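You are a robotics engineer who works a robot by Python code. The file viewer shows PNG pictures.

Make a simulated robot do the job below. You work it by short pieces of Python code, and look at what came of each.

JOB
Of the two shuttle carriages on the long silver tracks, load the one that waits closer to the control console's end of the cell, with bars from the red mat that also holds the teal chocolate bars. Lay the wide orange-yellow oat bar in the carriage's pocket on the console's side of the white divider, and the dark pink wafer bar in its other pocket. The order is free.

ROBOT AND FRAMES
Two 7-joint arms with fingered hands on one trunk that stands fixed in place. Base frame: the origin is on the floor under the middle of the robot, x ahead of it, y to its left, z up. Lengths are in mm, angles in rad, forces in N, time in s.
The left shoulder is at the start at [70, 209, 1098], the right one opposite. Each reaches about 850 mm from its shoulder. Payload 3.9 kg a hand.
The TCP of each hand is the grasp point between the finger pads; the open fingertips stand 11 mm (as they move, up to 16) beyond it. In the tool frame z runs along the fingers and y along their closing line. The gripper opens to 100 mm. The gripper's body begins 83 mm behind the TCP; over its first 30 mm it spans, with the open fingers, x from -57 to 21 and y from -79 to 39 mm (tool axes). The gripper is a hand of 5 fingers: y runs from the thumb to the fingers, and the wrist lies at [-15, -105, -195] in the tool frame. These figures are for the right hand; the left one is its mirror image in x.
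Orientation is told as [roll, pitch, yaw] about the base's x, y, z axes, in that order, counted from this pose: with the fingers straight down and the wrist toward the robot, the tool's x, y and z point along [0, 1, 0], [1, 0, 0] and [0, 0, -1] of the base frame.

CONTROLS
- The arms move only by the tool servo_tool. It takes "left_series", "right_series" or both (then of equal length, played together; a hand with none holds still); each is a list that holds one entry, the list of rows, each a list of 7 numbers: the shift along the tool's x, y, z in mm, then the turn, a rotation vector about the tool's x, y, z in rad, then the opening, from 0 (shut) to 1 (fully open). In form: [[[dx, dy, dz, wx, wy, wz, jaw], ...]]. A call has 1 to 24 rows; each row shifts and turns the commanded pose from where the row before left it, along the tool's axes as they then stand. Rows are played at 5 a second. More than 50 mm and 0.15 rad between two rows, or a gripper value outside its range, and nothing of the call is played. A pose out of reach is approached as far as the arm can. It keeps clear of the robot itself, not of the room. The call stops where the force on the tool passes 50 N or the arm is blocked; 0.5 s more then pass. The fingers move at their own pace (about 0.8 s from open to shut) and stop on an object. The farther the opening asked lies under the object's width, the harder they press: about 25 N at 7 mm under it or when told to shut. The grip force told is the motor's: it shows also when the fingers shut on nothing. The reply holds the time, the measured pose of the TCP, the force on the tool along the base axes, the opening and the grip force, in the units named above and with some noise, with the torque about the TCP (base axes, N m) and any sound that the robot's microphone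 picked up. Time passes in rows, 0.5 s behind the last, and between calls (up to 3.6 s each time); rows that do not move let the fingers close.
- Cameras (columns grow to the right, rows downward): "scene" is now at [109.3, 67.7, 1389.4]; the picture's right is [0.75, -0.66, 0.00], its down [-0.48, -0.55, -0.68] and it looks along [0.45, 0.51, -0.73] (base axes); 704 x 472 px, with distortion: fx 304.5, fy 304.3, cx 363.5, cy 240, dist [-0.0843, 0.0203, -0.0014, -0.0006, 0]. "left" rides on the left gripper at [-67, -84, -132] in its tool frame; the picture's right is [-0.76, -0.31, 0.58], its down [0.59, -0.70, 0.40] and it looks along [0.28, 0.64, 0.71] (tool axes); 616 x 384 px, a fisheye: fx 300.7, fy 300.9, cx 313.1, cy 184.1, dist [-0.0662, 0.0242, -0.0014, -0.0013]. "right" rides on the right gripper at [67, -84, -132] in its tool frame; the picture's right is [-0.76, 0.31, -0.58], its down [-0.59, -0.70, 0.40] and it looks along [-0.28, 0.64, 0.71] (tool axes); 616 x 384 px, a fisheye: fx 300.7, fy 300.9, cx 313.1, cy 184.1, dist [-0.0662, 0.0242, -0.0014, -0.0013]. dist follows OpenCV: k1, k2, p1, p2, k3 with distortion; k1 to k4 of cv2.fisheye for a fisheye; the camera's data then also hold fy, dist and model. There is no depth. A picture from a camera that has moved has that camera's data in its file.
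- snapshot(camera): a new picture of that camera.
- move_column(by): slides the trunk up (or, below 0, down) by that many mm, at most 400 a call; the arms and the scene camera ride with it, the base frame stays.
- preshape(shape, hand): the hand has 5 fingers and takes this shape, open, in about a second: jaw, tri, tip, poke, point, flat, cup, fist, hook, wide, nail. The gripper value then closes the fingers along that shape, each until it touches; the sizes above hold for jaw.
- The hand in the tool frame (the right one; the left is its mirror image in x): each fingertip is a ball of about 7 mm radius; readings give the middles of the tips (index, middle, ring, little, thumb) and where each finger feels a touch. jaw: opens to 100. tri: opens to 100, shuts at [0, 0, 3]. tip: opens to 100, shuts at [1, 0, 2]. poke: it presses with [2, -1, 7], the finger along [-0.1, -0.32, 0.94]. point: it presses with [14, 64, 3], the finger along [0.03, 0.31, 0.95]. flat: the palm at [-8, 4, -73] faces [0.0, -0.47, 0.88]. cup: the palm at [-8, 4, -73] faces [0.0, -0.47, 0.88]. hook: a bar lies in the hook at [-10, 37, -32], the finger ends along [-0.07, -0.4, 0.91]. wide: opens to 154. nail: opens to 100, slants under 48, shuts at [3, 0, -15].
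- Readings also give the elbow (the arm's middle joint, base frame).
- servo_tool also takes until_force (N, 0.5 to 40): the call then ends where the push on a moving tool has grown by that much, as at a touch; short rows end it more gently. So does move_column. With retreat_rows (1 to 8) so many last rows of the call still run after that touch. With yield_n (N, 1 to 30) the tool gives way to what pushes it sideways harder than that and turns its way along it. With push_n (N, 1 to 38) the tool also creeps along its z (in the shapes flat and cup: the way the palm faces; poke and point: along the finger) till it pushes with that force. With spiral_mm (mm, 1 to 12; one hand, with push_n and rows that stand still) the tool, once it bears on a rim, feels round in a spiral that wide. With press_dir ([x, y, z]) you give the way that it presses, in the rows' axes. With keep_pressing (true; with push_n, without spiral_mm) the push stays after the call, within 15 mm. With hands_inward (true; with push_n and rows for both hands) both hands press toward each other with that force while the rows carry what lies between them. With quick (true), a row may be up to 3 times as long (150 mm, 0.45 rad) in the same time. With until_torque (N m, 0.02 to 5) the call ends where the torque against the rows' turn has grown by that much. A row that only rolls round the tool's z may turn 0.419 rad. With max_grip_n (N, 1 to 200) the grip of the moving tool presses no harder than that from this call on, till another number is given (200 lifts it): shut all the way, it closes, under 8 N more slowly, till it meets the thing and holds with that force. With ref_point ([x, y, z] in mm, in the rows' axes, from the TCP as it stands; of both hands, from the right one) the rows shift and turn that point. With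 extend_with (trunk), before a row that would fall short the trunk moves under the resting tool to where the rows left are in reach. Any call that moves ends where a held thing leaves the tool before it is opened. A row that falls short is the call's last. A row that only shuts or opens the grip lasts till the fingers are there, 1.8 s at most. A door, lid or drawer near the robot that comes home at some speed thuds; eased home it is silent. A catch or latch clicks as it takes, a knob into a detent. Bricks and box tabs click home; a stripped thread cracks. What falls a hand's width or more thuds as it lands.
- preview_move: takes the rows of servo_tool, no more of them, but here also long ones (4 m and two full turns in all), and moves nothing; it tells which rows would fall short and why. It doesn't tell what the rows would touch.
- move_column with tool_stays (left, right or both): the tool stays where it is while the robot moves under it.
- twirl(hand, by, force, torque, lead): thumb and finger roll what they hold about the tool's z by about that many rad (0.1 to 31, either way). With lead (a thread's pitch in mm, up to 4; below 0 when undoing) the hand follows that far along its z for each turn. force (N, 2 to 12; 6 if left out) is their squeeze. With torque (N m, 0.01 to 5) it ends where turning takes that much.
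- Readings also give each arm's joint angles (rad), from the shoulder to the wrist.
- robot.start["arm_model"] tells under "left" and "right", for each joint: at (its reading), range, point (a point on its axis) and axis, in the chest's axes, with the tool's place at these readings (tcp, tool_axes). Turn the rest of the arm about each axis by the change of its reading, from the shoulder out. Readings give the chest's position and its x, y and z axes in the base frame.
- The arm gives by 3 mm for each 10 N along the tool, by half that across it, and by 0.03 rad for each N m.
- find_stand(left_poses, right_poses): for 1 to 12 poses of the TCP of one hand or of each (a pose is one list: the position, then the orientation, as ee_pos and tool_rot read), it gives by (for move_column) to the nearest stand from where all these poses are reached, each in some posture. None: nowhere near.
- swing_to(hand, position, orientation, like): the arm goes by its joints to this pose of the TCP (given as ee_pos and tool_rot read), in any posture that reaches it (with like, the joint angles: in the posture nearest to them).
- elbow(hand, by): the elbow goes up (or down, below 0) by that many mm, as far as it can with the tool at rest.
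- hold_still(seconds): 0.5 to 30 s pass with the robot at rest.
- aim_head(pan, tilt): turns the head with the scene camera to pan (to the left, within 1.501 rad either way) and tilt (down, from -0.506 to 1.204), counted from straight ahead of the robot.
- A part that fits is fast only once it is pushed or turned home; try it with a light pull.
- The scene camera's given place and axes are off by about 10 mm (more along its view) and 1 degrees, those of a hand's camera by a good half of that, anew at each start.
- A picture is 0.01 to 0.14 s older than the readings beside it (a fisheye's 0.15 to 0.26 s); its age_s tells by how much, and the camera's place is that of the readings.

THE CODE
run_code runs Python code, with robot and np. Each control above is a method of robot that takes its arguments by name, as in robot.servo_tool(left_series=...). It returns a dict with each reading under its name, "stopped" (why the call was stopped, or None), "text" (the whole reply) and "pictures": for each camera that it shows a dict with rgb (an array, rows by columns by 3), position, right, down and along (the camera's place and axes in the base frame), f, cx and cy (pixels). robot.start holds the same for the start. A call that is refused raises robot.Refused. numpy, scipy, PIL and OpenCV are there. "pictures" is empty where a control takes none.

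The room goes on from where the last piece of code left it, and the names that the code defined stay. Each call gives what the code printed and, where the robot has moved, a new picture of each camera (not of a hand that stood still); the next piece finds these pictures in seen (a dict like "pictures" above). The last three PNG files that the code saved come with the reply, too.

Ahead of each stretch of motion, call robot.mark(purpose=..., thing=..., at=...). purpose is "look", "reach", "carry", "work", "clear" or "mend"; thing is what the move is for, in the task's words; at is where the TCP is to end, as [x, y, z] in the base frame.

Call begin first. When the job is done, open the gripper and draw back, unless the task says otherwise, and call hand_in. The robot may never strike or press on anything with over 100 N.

Request:
begin()

```text
The code runs in /workdir/runs/start0.
time: 0.0
left_ee_pos: [219.8, 291.8, 1273.3]
left_tool_rot: [0.0, 0.0, 0.445]
left_wrist_force: [-0.3, 0.8, -0.1]
left_moment: [-0.03, 0.02, -0.01]
left_finger_gap: 99.4
left_grasp_force: 0.0
left_shape: jaw
left_fingertips: [[-6.8, 54.7, 0.1], [11.1, 57.0, 4.4], [28.4, 58.3, -0.4], [42.8, 53.4, -20.5], [0.0, -57.1, 2.6]]
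left_joint angles: [0.74, 2.061, -2.56, 2.049, 0.874, 2.855, 2.862]
left_elbow: [-13.3, 455.6, 1224.0]
right_ee_pos: [469.5, 0.6, 1099.8]
right_tool_rot: [-0.001, -0.004, 0.444]
right_wrist_force: [0.2, 1.2, -0.1]
right_moment: [0.0, 0.0, 0.04]
right_finger_gap: 99.6
right_grasp_force: 0.1
right_shape: jaw
right_fingertips: [[6.2, 54.9, -0.2], [-10.8, 57.4, 4.4], [-28.6, 56.7, 0.2], [-42.4, 52.7, -21.4], [-0.2, -57.5, 3.8]]
right_joint angles: [2.806, 0.487, 0.862, 1.972, 1.885, 0.956, -2.674]
right_elbow: [179.9, -326.9, 1341.2]
trunk travel left (down, up): [-740.0, 100.0]
chest position: [1.1, -0.6, 1099.1]
chest axes: [[1.0, 0.0, 0.0], [0.0, 1.0, 0.0], [0.0, 0.0, 1.0]]
head pan, tilt: [0.852, 0.82]
at 0 s; pictures: scene, right, left
```

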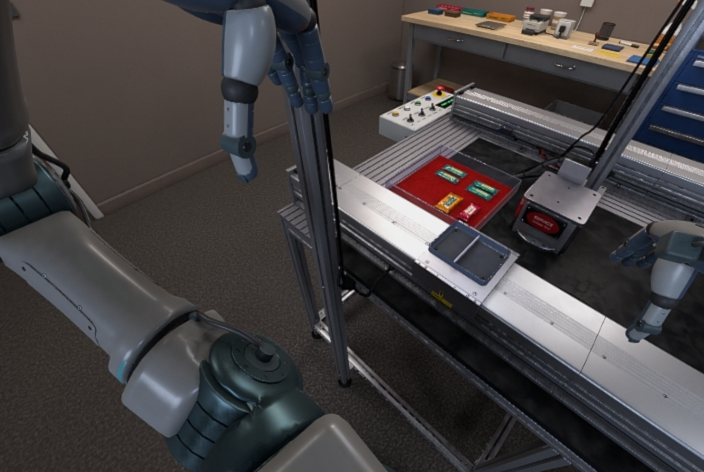

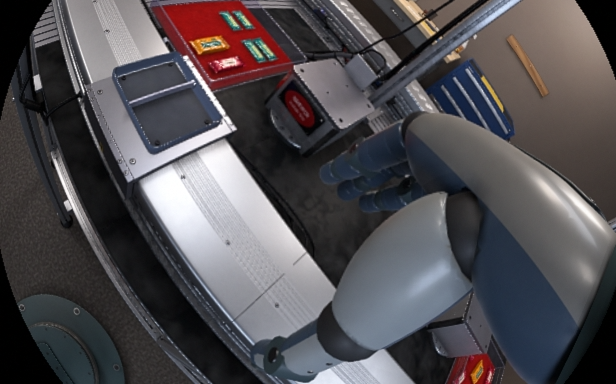

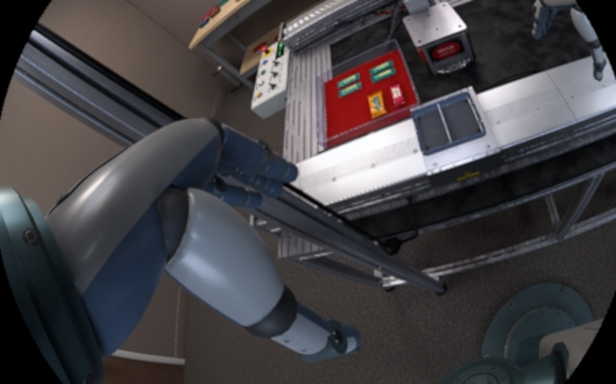

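```python
import numpy as np, cv2, json
from PIL import Image
st=robot.start
print(st.keys())
for k,v in st['pictures'].items():
    print(k,{a:(b if a!='rgb' else b.shape) for a,b in v.items()})
print(st['arm_model'])
def up(rgb,name,box=None,s=3):
    im=Image.fromarray(rgb)
    if box: im=im.crop(box)
    im=im.resize((int(im.width*s),int(im.height*s)),Image.BICUBIC); im.save(name)
up(st['pictures']['scene']['rgb'],'a.png',(340,60,704,340),4)
up(st['pictures']['right']['rgb'],'b.png',(60,0,400,200),4)
up(st['pictures']['left']['rgb'],'c.png',(230,0,616,220),4)
```

```text
dict_keys(['stopped', 'text', 'time', 'left_ee_pos', 'left_tool_rot', 'left_wrist_force', 'left_moment', 'left_finger_gap', 'left_grasp_force', 'left_shape', 'left_fingertips', 'left_joint angles', 'left_elbow', 'right_ee_pos', 'right_tool_rot', 'right_wrist_force', 'right_moment', 'right_finger_gap', 'right_grasp_force', 'right_shape', 'right_fingertips', 'right_joint angles', 'right_elbow', 'trunk travel left (down, up)', 'chest position', 'chest axes', 'head pan, tilt', 'pictures', 'arm_model'])
scene {'position': array([ 109.3,   67.7, 1389.4]), 'right': array([ 0.7529, -0.6582,  0.    ]), 'down': array([-0.4815, -0.5508, -0.6817]), 'along': array([ 0.4487,  0.5132, -0.7316]), 'f': 304.5, 'cx': 363.5, 'cy': 240.0, 'fy': 304.3, 'dist': array([-0.0843,  0.0203, -0.0014, -0.0006,  0.    ]), 'model': 'radial', 'age_s': 0.072, 'rgb': (472, 704, 3)}
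right {'position': array([ 365.3,   23. , 1231.4]), 'right': array([ 0.6019, -0.5501,  0.579 ]), 'down': array([-0.3799, -0.8349, -0.3984]), 'along': array([ 0.7025,  0.0198, -0.7115]), 'f': 300.7, 'cx': 313.1, 'cy': 184.1, 'fy': 300.9, 'dist': array([-0.0662,  0.0242, -0.0014, -0.0013]), 'model': 'fisheye', 'age_s': 0.192, 'rgb': (384, 616, 3)}
left {'position': array([ 171.9,  195.1, 1404.9]), 'right': array([ 0.0497, -0.8154, -0.5768]), 'down': array([-0.8878,  0.2285, -0.3995]), 'along': array([ 0.4576,  0.532 , -0.7125]), 'f': 300.7, 'cx': 313.1, 'cy': 184.1, 'fy': 300.9, 'dist': array([-0.0662,  0.0242, -0.0014, -0.0013]), 'model': 'fisheye', 'age_s': 0.245, 'rgb': (384, 616, 3)}
{'left': {'at': [0.73932, 2.06193, -2.56005, 2.04919, 0.87458, 2.85571, 2.86199], 'range': [[-1.15192, 2.96706], [-0.40143, 2.56563], [-2.56563, 2.56563], [0.03491, 2.51327], [-2.86234, 2.86234], [-2.86234, 2.86234], [-3.00197, 3.00197]], 'point': [[70.0, 139.5, 0.0], [70.0, 208.7, 0.0], [42.5, 284.9, 30.1], [-12.9, 455.1, 127.7], [26.3, 406.3, 220.4], [119.0, 260.6, 370.9], [148.9, 274.8, 327.0]], 'axis': [[0.0, -1.0, 0.0], [0.739, 0.0, 0.6738], [0.3177, -0.8818, -0.3485], [0.9024, 0.3941, -0.1744], [-0.4047, 0.6359, -0.6571], [-0.8019, 0.5401, 0.2554], [-0.5435, -0.2585, 0.7986]], 'slides': [False, False, False, False, False, False, False], 'tcp': [220.5, 292.2, 175.9], 'tool_axes': [[-0.4298, 0.9029, -0.0003], [0.9029, 0.4298, 0.0], [0.0001, -0.0002, -1.0]]}, 'right': {'at': [2.80614, 0.48695, 0.86272, 1.97135, 1.88565, 0.95644, -2.67367], 'range': [[-1.15192, 2.96706], [-0.40143, 2.56563], [-2.56563, 2.56563], [0.03491, 2.51327], [-2.86234, 2.86234], [-2.86234, 2.86234], [-3.00197, 3.00197]], 'point': [[70.0, -139.5, 0.0], [70.0, -208.8, 0.0], [95.1, -249.2, 72.1], [175.5, -323.7, 244.0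], [252.3, -242.4, 245.2], [380.5, -59.0, 196.4], [410.4, -44.7, 152.5]], 'axis': [[0.0, -1.0, 0.0], [0.9442, 0.0, -0.3292], [0.291, -0.4679, 0.8345], [-0.6171, 0.5747, 0.5375], [0.5598, 0.8007, -0.2135], [-0.3408, 0.6938, -0.6344], [0.5445, 0.2589, -0.7978]], 'slides': [False, False, False, False, False, False, False], 'tcp': [469.3, -0.1, 1.5], 'tool_axes': [[-0.4293, 0.9032, 0.0002], [0.9032, 0.4293, 0.0014], [0.0012, 0.0007, -1.0]]}}
at 0 s; pictures: a.png, b.png, c.png
```

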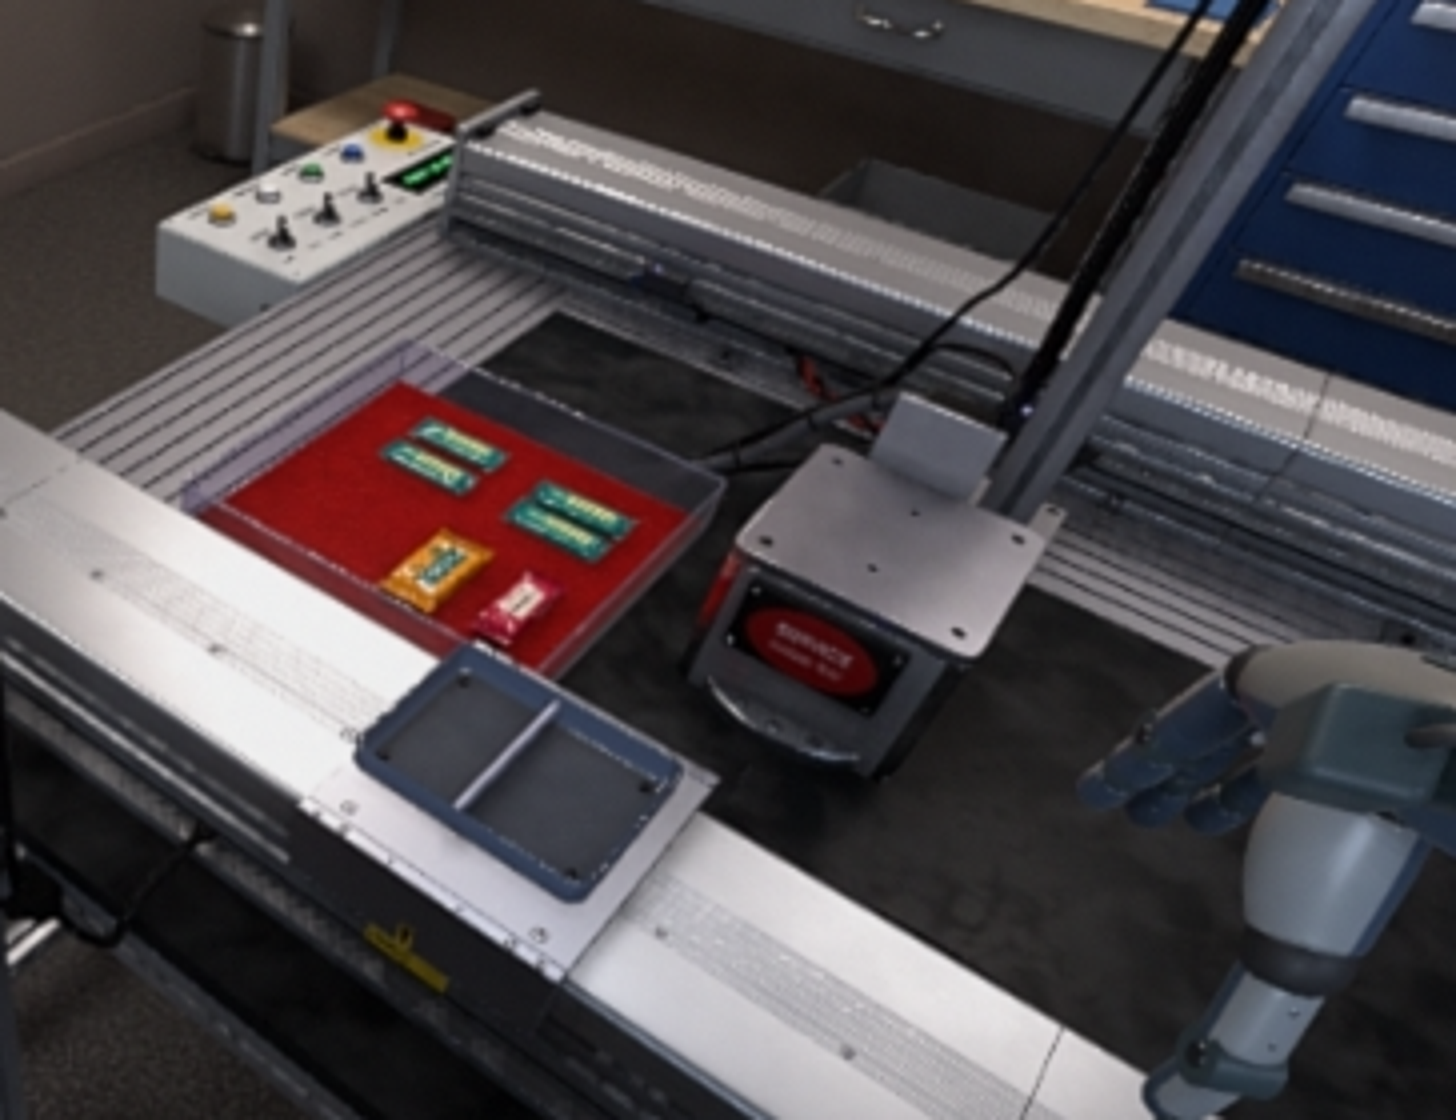

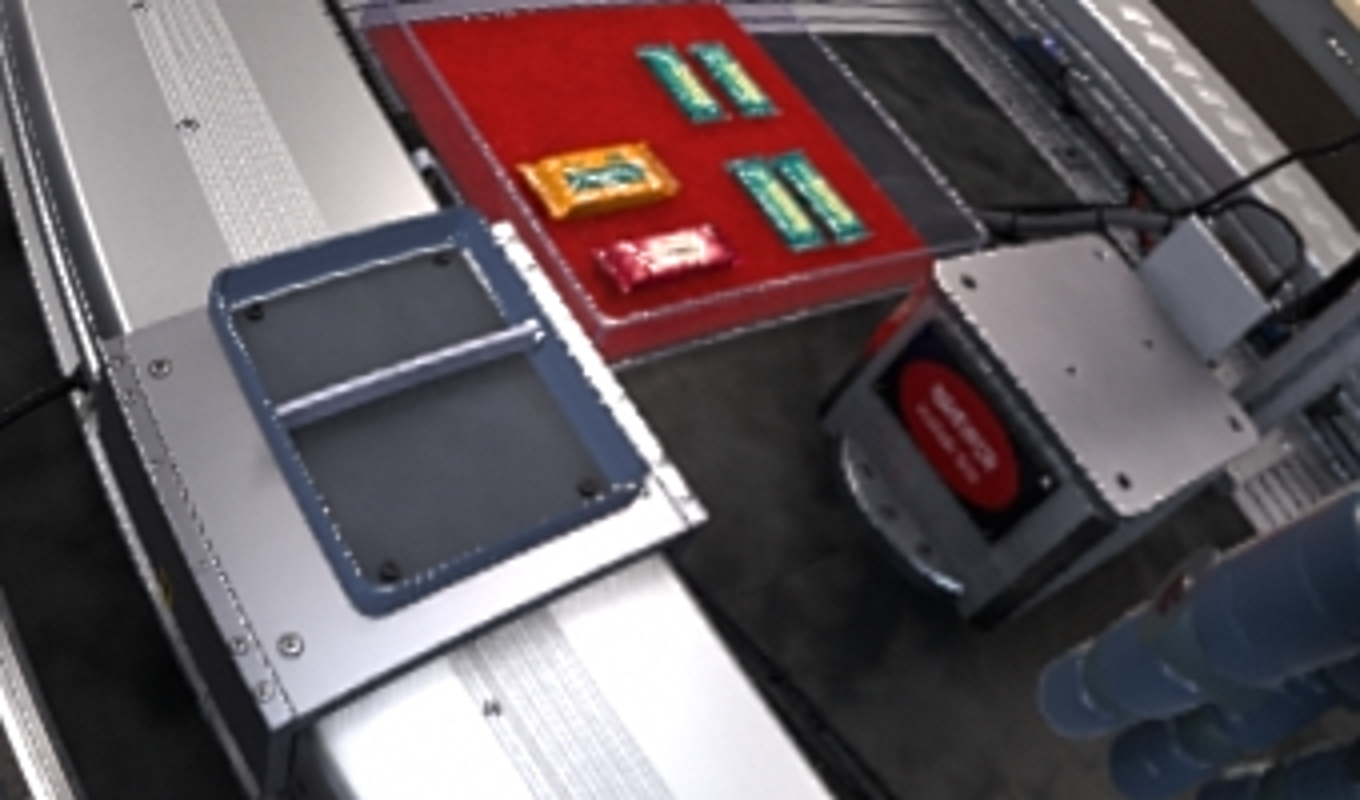

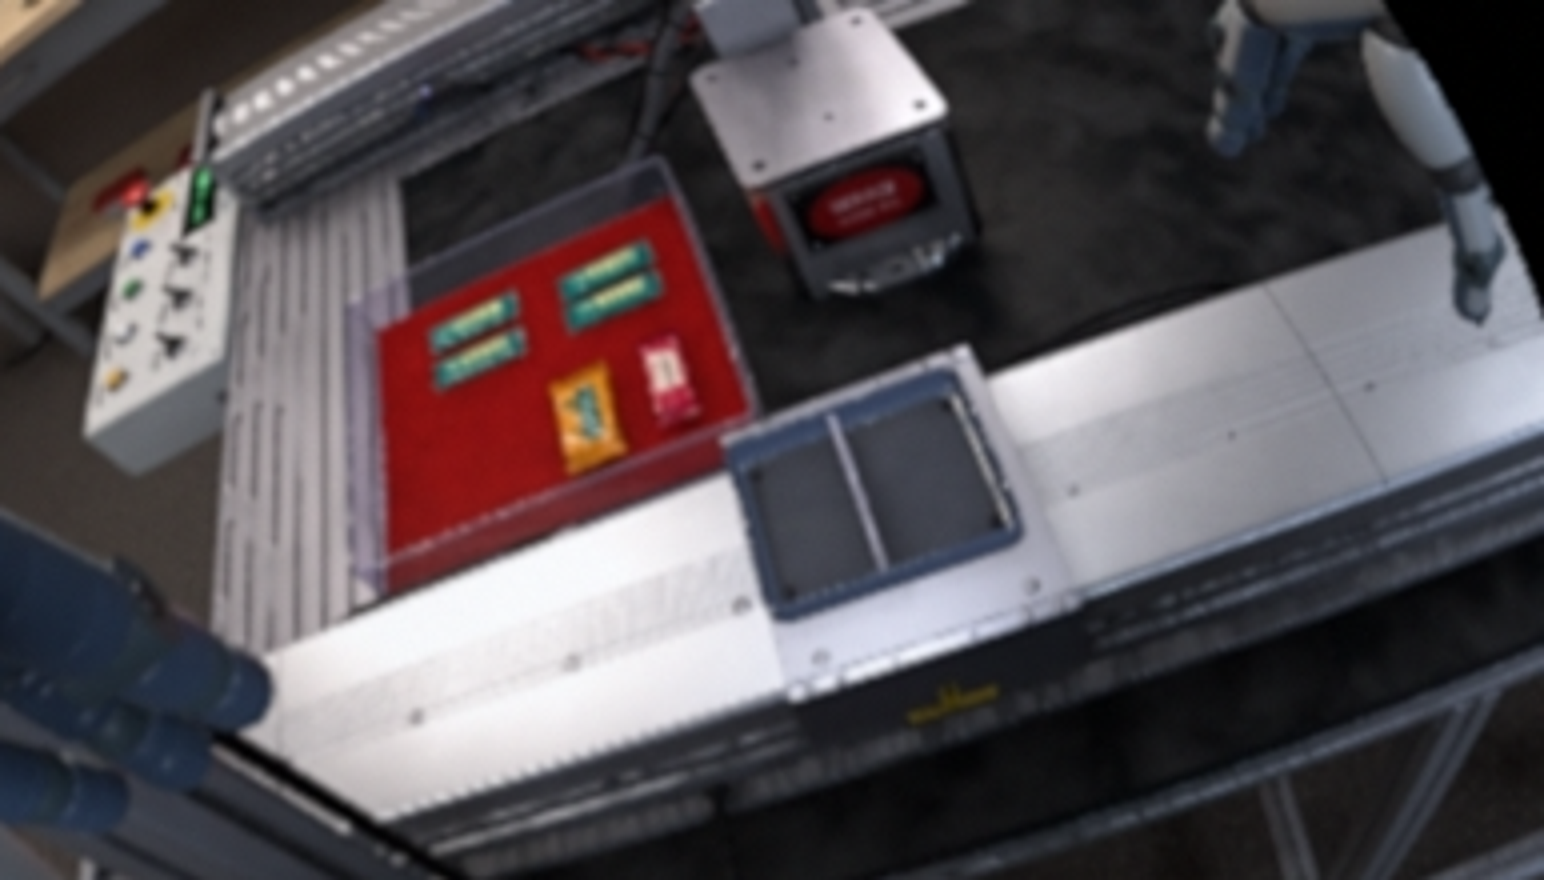

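```python
def K(p): return np.array([[p['f'],0,p['cx']],[0,p['fy'],p['cy']],[0,0,1.]])
def Rc(p): return np.array([p['right'],p['down'],p['along']]).T
def ray(p,uv):
    a=np.array(uv,float).reshape(-1,1,2)
    if p['model']=='fisheye': n=cv2.fisheye.undistortPoints(a,K(p),np.array(p['dist'],float))
    else: n=cv2.undistortPointsIter(a,K(p),np.array(p['dist'],float),None,None,(3,50,1e-9))
    n=n.reshape(-1,2); d=np.c_[n,np.ones(len(n))]@Rc(p).T
    d/=np.linalg.norm(d,axis=1)[:,None]
    return d[0] if np.ndim(uv)==1 else d
def proj(p,X):
    X=np.array(X,float).reshape(-1,3); c=(X-p['position'])@Rc(p)
    if p['model']=='fisheye':
        r=np.hypot(c[:,0],c[:,1]); th=np.arctan2(r,c[:,2]); k=p['dist']
        td=th*(1+k[0]*th**2+k[1]*th**4+k[2]*th**6+k[3]*th**8)
        return np.c_[p['f']*td*c[:,0]/r+p['cx'],p['fy']*td*c[:,1]/r+p['cy']]
    return cv2.projectPoints(c,np.zeros(3),np.zeros(3),K(p),np.array(p['dist'],float))[0].reshape(-1,2)
def tri(obs):
    A=np.zeros((3,3));b=np.zeros(3)
    for p,uv in obs:
        d=ray(p,uv);M=np.eye(3)-np.outer(d,d);A+=M;b+=M@p['position']
    X=np.linalg.solve(A,b)
    return X,[np.round(proj(p,X)[0]-np.array(uv),1).tolist() for p,uv in obs]
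def onz(p,uv,z):
    d=ray(p,uv);return p['position']+d*(z-p['position'][2])/d[2]
S0,R0,L0=[st['pictures'][k] for k in('scene','right','left')]
fs=lambda x,y:(340+x/4-.5,60+y/4-.5)
fr=lambda x,y:(60+x/4-.5,y/4-.5)
fl=lambda x,y:(230+x/4-.5,y/4-.5)
pts={'oat':((441,568),(600,177),(587,415)),
'pink':((521,600),(668,253),(668,374)),
'screwFL':((465,680),(443,259),(756,472)),
'screwNL':((384,748),(254,312),(790,590)),
'screwNR':((572,872),(388,572),(997,520)),
'screwFR':((646,786),(588,488),(942,408)),
'divF':((556,706),(538,328),(832,418)),
'divN':((457,804),(278,412),(884,568)),
'plateNL':((349,807),(160,368),(821,657)),
'plateNR':((540,935),(290,644),(1032,585)),
'ped1':((766,541),(968,282),(759,165)),
'ped2':((959,632),(1124,482),(921,104)),
'ped3':((1018,540),(1236,425),(856,22)),
'ped4':((838,461),(1101,254),(714,77)),
'matFR':((690,515),(925,247),(672,197)),
'matFL':((400,380),(722,3),(378,328)),
'boxFR':((724,483),(988,238),(662,157)),
}
for k,(a,b,c) in pts.items():
    X,e=tri([(S0,fs(*a)),(R0,fr(*b)),(L0,fl(*c))]); X2,e2=tri([(R0,fr(*b)),(L0,fl(*c))])
    print(k,X.round(1),e,X2.round(1),e2)
up(S0['rgb'],'a.png',None,2.2);up(R0['rgb'],'b.png',None,2.4);up(L0['rgb'],'c.png',None,2.4)
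```

```text
oat [759.6 427.5 808. ] [[-1.6, -0.0], [1.7, -0.9], [1.3, 0.2]] [762.5 432.3 803.2] [[1.1, -0.8], [0.5, 1.0]]
pink [774.1 363.5 806.8] [[-1.2, 1.0], [1.7, -1.5], [0.7, 0.0]] [777.  366.5 800.9] [[1.0, -0.8], [0.4, 0.9]]
screwFL [568.8 290.6 919.6] [[-1.7, -0.3], [2.1, -1.3], [1.7, 0.5]] [569.8 293.7 916.9] [[1.5, -1.5], [0.7, 1.3]]
screwNL [488.4 283.3 926.6] [[-1.8, 0.4], [2.4, -2.6], [2.0, 0.3]] [489.  286.4 922.4] [[1.7, -2.1], [1.0, 1.5]]
screwNR [496.2 173.5 924.3] [[-1.9, 0.7], [2.5, -3.4], [2.0, 0.2]] [497.4 175.6 918.6] [[1.8, -2.6], [1.2, 1.6]]
screwFR [582.2 182.5 911.7] [[-2.3, 0.6], [2.3, -2.0], [1.6, -0.3]] [584.6 185.4 905.2] [[1.4, -1.4], [0.7, 1.1]]
divF [585.8 243.2 924.5] [[-1.4, -0.4], [1.4, -0.5], [1.2, 0.1]] [586.7 245.5 922.5] [[0.8, -0.8], [0.4, 0.7]]
divN [480.2 233.4 935. ] [[-2.2, 0.1], [2.6, -2.7], [2.4, 0.3]] [480.8 236.7 930.6] [[1.9, -2.5], [1.2, 1.7]]
plateNL [450.6 273.9 921.9] [[-2.1, -0.7], [2.2, -1.7], [2.5, 0.5]] [450.9 277.4 919. ] [[1.7, -2.3], [1.1, 1.5]]
plateNR [458.8 165.  920.7] [[-2.3, -0.0], [2.6, -3.2], [2.6, 0.4]] [459.4 167.5 916. ] [[1.9, -3.2], [1.5, 1.8]]
ped1 [847.8 242.9 898.8] [[-0.1, 0.4], [0.3, -0.3], [-0.1, -0.0]] [848.2 242.9 897.9] [[0.2, -0.1], [0.0, 0.1]]
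ped2 [866.2 114.8 892.6] [[0.5, 1.5], [-0.3, -1.2], [-0.5, -0.5]] [870.6 113.4 887.9] [[-0.2, 0.1], [-0.1, -0.2]]
ped3 [1007.4  124.6  886.9] [[1.0, 1.3], [-1.2, -0.8], [-0.6, -0.8]] [1012.2  122.8  883.2] [[-1.0, 0.3], [-0.1, -0.7]]
ped4 [980.2 251.8 897.6] [[0.5, 0.5], [-0.5, -0.3], [-0.4, -0.3]] [980.3 250.9 897. ] [[-0.3, 0.1], [-0.1, -0.3]]
matFR [948.7 327.5 820.9] [[-0.3, 0.3], [1.0, -0.6], [0.2, 0.5]] [949.3 328.  819.7] [[0.8, -0.4], [0.2, 0.7]]
matFL [977.2 630.6 788.6] [[0.2, -0.3], [0.5, -0.2], [0.2, 0.7]] [976.9 630.1 789.5] [[0.6, -0.4], [0.2, 0.6]]
boxFR [1007.8  328.   822.5] [[0.5, 0.5], [-0.1, -0.4], [-0.4, 0.1]] [1007.6  326.9  822.2] [[0.1, -0.0], [-0.0, 0.1]]
at 0 s; pictures: a.png, b.png, c.png
```

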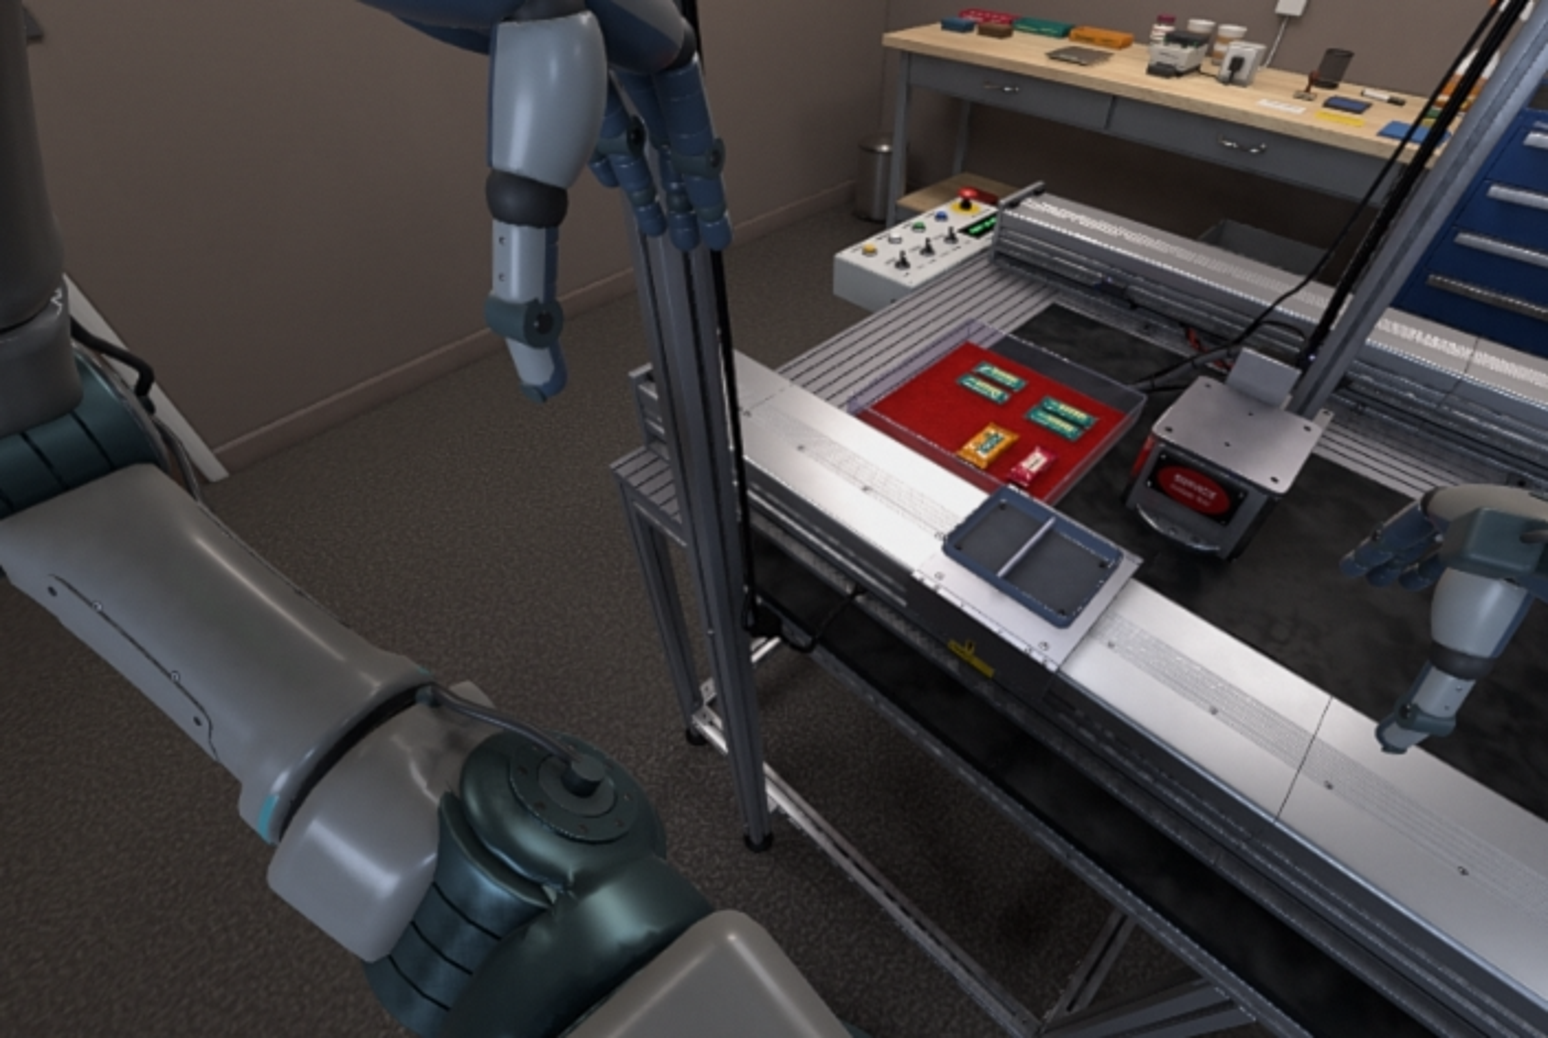

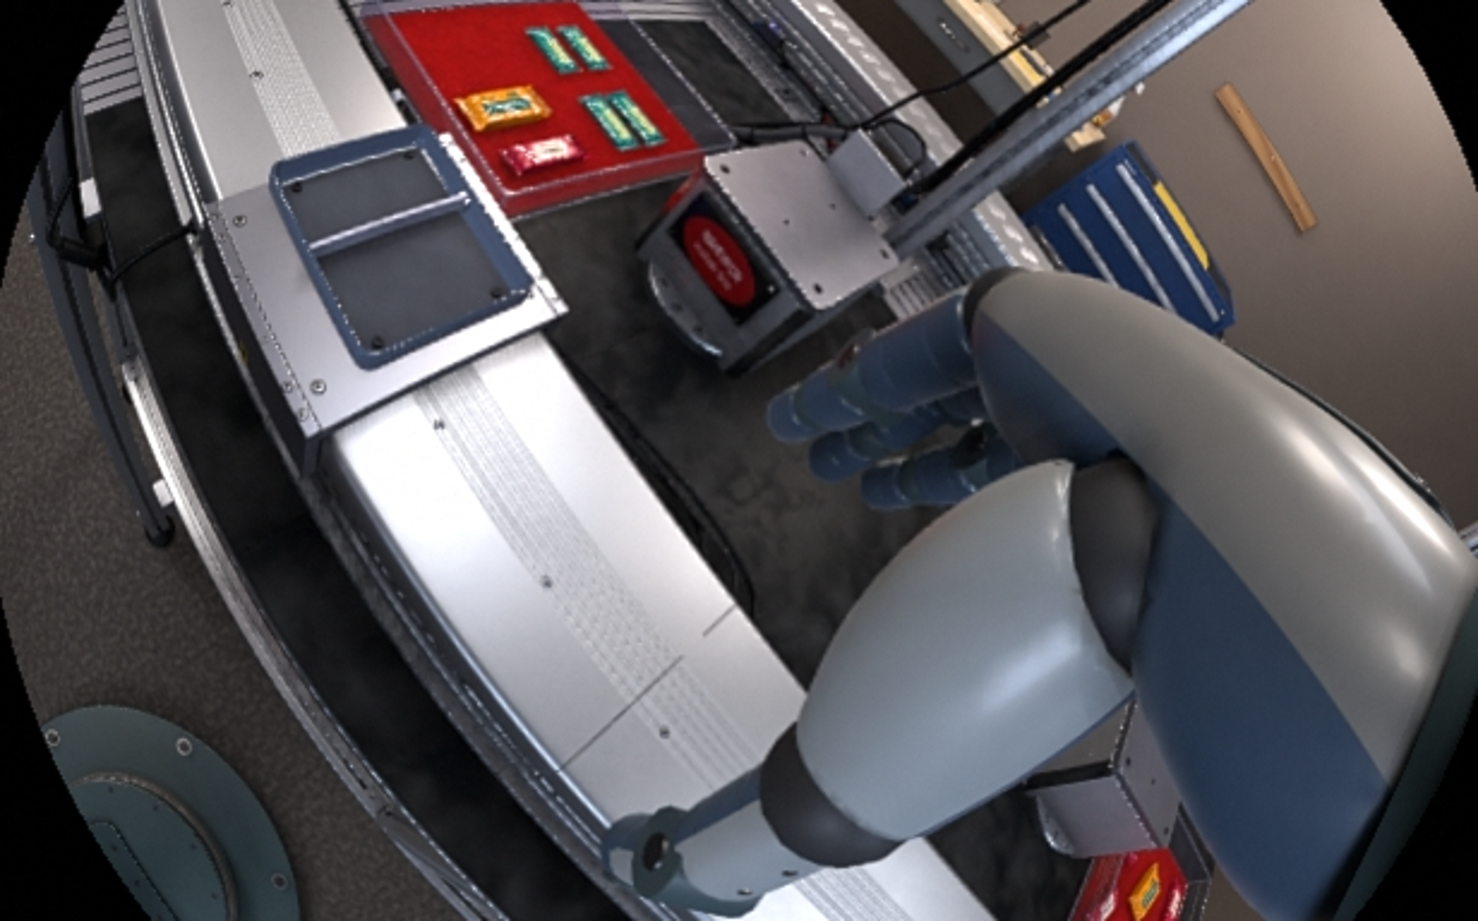

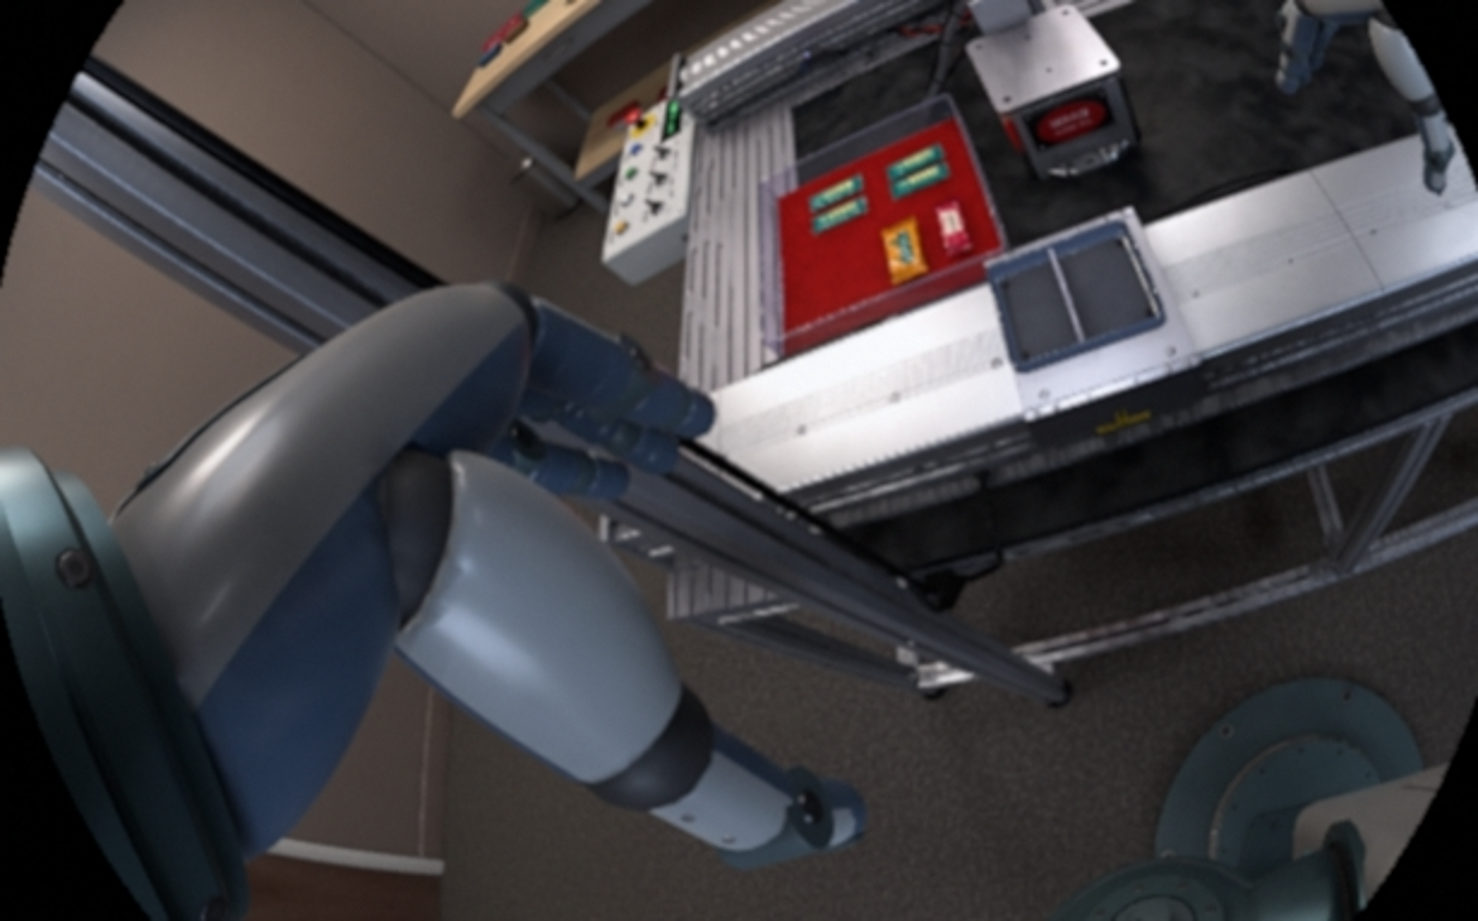

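```python
gs=lambda x,y:(x/2.2-.5,y/2.2-.5); gh=lambda x,y:(x/2.4-.5,y/2.4-.5)
print('post foot',tri([(S0,gs(758,843)),(L0,gh(1062,692)),(R0,gh(160,532))]))
print('foot z=10', onz(S0,gs(758,843),10), onz(L0,gh(1062,692),10), onz(R0,gh(160,532),10))
print('leg foot',tri([(S0,gs(695,738)),(L0,gh(930,692))]))
# far track at right edge of the scene picture
print('far track', onz(S0,gs(1540,385),900), onz(S0,gs(1030,205),900))
print('console',tri([(S0,fs(222,213)),(L0,fl(116,378))]))
for h in ('left','right'):
  for yaw in (-1.5,-0.8,0,0.8,1.5):
    try:
        r=robot.find_stand(**{h+'_poses':[[760,428,805,0,0,yaw],[774,363,805,0,0,yaw],[530,265,930,0,0,yaw],[535,205,930,0,0,yaw]]})
        print(h,yaw,r['text'] if isinstance(r,dict) else r)
    except Exception as e: print(h,yaw,e)
```

```text
post foot (array([324.69315878, 449.83901244,  31.8874689 ]), [[-1.3, -1.0], [2.3, 0.8], [1.0, -1.7]])
foot z=10 [329.95888945 448.86901029  10.        ] [332.66950827 465.32195998  10.        ] [316.71811297 453.0110626   10.        ]
leg foot (array([ 412.7159937 ,  854.91839849, -276.78097366]), [[-1.5, 0.1], [0.8, -1.3]])
far track [1360.33626686  -60.67160284  900.        ] [1297.54219738  760.02822421  900.        ]
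console (array([1117.44008407,  997.96163823,  782.77173269]), [[0.5, -0.4], [-0.0, 0.6]])
left -1.5 by: None
left -0.8 by: None
left 0 by: None
left 0.8 by: None
left 1.5 by: None
right -1.5 by: None
right -0.8 by: None
right 0 by: None
right 0.8 by: None
right 1.5 by: None
at 0 s; pictures: scene
```

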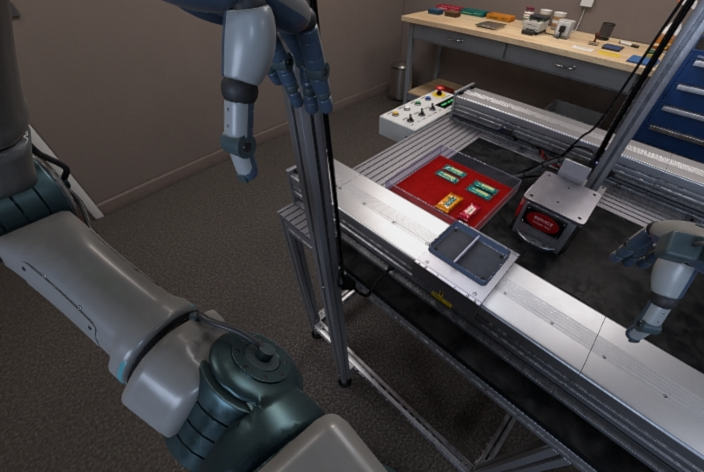

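```python
def top(p,z,x0,x1,y0,y1,s=4,grid=20):
    # image: up = +x, left = +y
    xs=np.arange(x1,x0,-1/s); ys=np.arange(y1,y0,-1/s)
    X,Y=np.meshgrid(xs,ys,indexing='ij')
    uv=proj(p,np.c_[X.ravel(),Y.ravel(),np.full(X.size,z)]).reshape(*X.shape,2).astype(np.float32)
    im=cv2.remap(p['rgb'],uv[...,0],uv[...,1],cv2.INTER_CUBIC).copy()
    if grid:
        for x in range(int(np.ceil(x0/grid)*grid),int(x1),grid):
            r=int((x1-x)*s); cv2.line(im,(0,r),(12,r),(255,255,0),1); cv2.putText(im,str(x),(14,r+4),0,.4,(255,255,0),1)
            for y in range(int(np.ceil(y0/grid)*grid),int(y1),grid): cv2.circle(im,(int((y1-y)*s),r),1,(0,255,255),-1)
        for y in range(int(np.ceil(y0/grid)*grid),int(y1),grid):
            c=int((y1-y)*s); cv2.line(im,(c,0),(c,12),(255,255,0),1); cv2.putText(im,str(y),(c-12,24),0,.4,(255,255,0),1)
    return im
Image.fromarray(np.hstack([top(p,805,620,900,290,500,2.5) for p in (S0,R0,L0)])).save('a.png')
Image.fromarray(np.hstack([top(p,925,430,640,130,330,2.6) for p in (S0,R0,L0)])).save('b.png')
up(R0['rgb'],'c.png',(100,20,260,160),9)
```

```text
at 0 s; pictures: a.png, b.png, c.png
```

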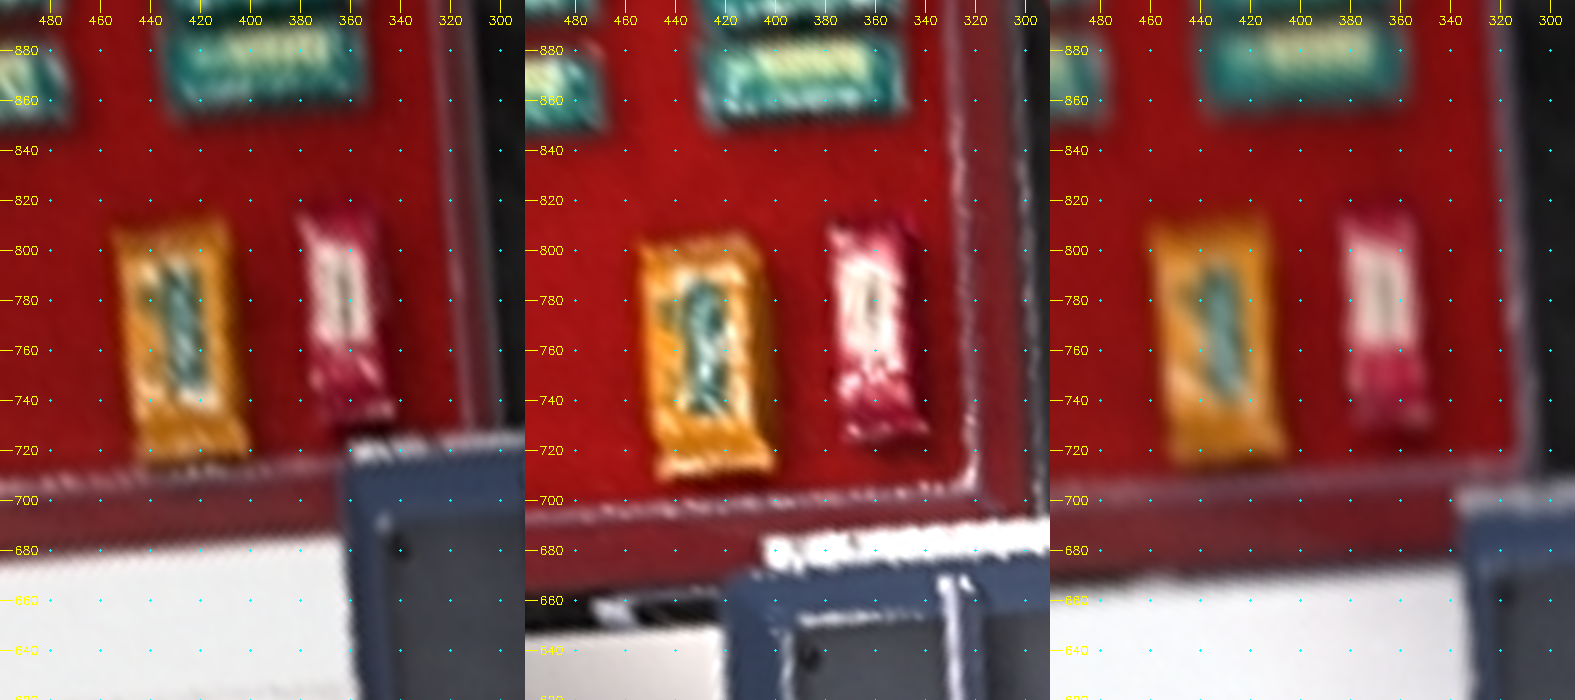

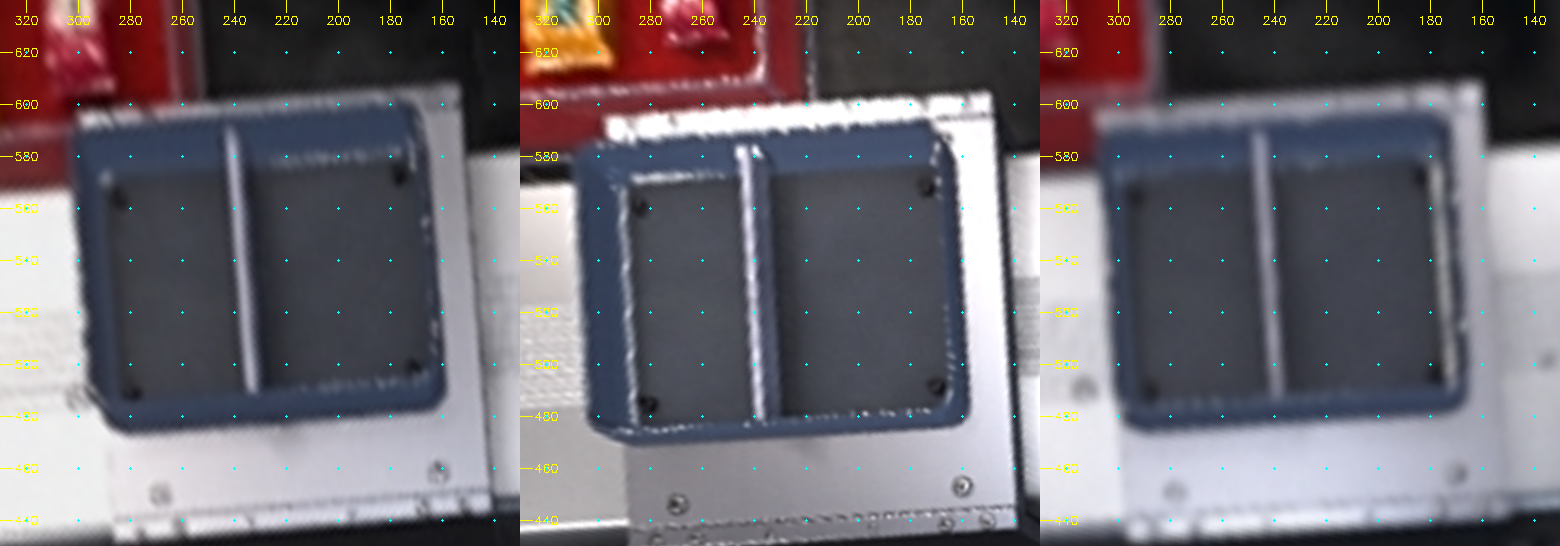

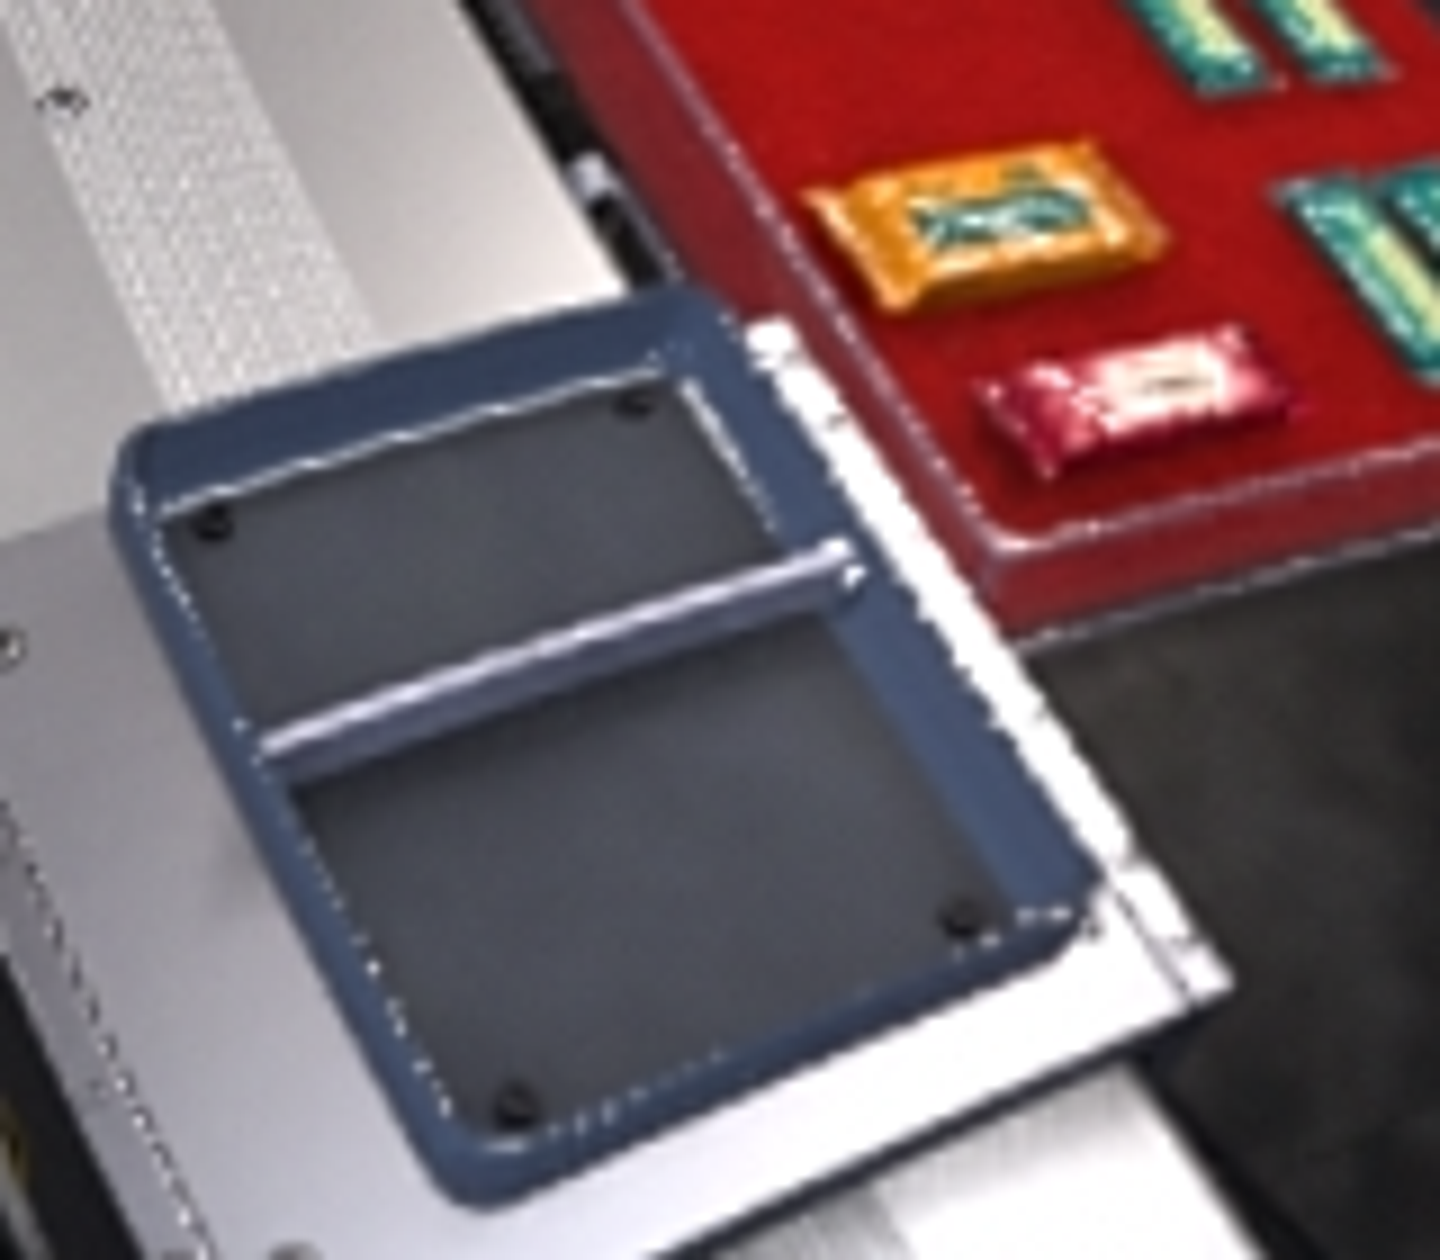

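```python
from scipy.spatial.transform import Rotation as Rot
AM=st['arm_model']['left']
R_0=np.array([[0,1,0],[1,0,0],[0,0,-1.]]).T
def rpy2R(r): return Rot.from_euler('xyz',r).as_matrix()@R_0
def R2rpy(R): return Rot.from_matrix(R@R_0.T).as_euler('xyz')
def fk(q,chest=(1.1,-0.6,1097.5)):
    R=np.eye(3);t=np.zeros(3);P=[];A=[]
    for i in range(7):
        p=np.array(AM['point'][i]);a=np.array(AM['axis'][i]);a=a/np.linalg.norm(a)
        P.append(R@p+t+chest);A.append(R@a)
        Ri=Rot.from_rotvec(a*(q[i]-AM['at'][i])).as_matrix()
        t=R@(p-Ri@p)+t;R=R@Ri
    return R@np.array(AM['tcp'])+t+chest,R@np.array(AM['tool_axes']).T,np.array(P),np.array(A)
q0=np.array(st['left_joint angles'])
print(fk(q0)[0],R2rpy(fk(q0)[1]))
for e in (0.035,0.1,0.2,0.3,0.4,0.5,0.6,0.8):
    q=q0.copy();q[3]=e;P=fk(q)[2];print(e,np.linalg.norm(P[5]-P[1]).round(1))
def G(psi,th,phi=0):
    # closing line at yaw psi; lean th about it (fingers forward); phi about tool x
    R=Rot.from_euler('z',psi,degrees=True).as_matrix()@R_0
    return R@Rot.from_euler('y',-th,degrees=True).as_matrix()@Rot.from_euler('x',-phi,degrees=True).as_matrix()
W=np.array([15,-105,-195.])
print(G(90,20).round(2), G(90,0,10).round(2))
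for nm,P in (('oat',[762,430,803]),('pink',[775,364,803])):
  for psi in (94,85,75,65):
    out=[]
    for th in (10,15,20,25,30):
        R=G(psi,th);w=P+R@W
        r=robot.find_stand(left_poses=[list(P)+R2rpy(R).tolist()])
        out.append((th,int(np.hypot(w[0]-71,w[1]-208)),r.get('by')))
    print(nm,psi,out)
```

```text
[ 221.668778    291.81399743 1273.60022753] [-0.00096925 -0.00138631  0.44387946]
0.035 625.9
0.1 627.2
0.2 627.8
0.3 626.9
0.4 624.4
0.5 620.4
0.6 614.8
0.8 599.1
[[-0.94  0.    0.34]
 [ 0.    1.   -0.  ]
 [-0.34  0.   -0.94]] [[-1.    0.    0.  ]
 [ 0.    0.98  0.17]
 [ 0.    0.17 -0.98]]
oat 94 [(10, 659, None), (15, 643, None), (20, 627, None), (25, 612, None), (30, 598, None)]
oat 85 [(10, 644, None), (15, 629, None), (20, 614, None), (25, 599, None), (30, 585, -100.0)]
oat 75 [(10, 631, None), (15, 616, None), (20, 602, None), (25, 589, -100.0), (30, 576, -100.0)]
oat 65 [(10, 620, None), (15, 607, None), (20, 595, None), (25, 584, -100.0), (30, 573, -100.0)]
pink 94 [(10, 664, None), (15, 648, None), (20, 632, None), (25, 617, None), (30, 602, None)]
pink 85 [(10, 648, None), (15, 632, None), (20, 617, None), (25, 602, None), (30, 587, -100.0)]
pink 75 [(10, 633, None), (15, 618, None), (20, 603, None), (25, 589, -100.0), (30, 576, -100.0)]
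pink 65 [(10, 620, None), (15, 607, None), (20, 594, -100.0), (25, 581, -100.0), (30, 569, -100.0)]
at 0 s; pictures: scene
```

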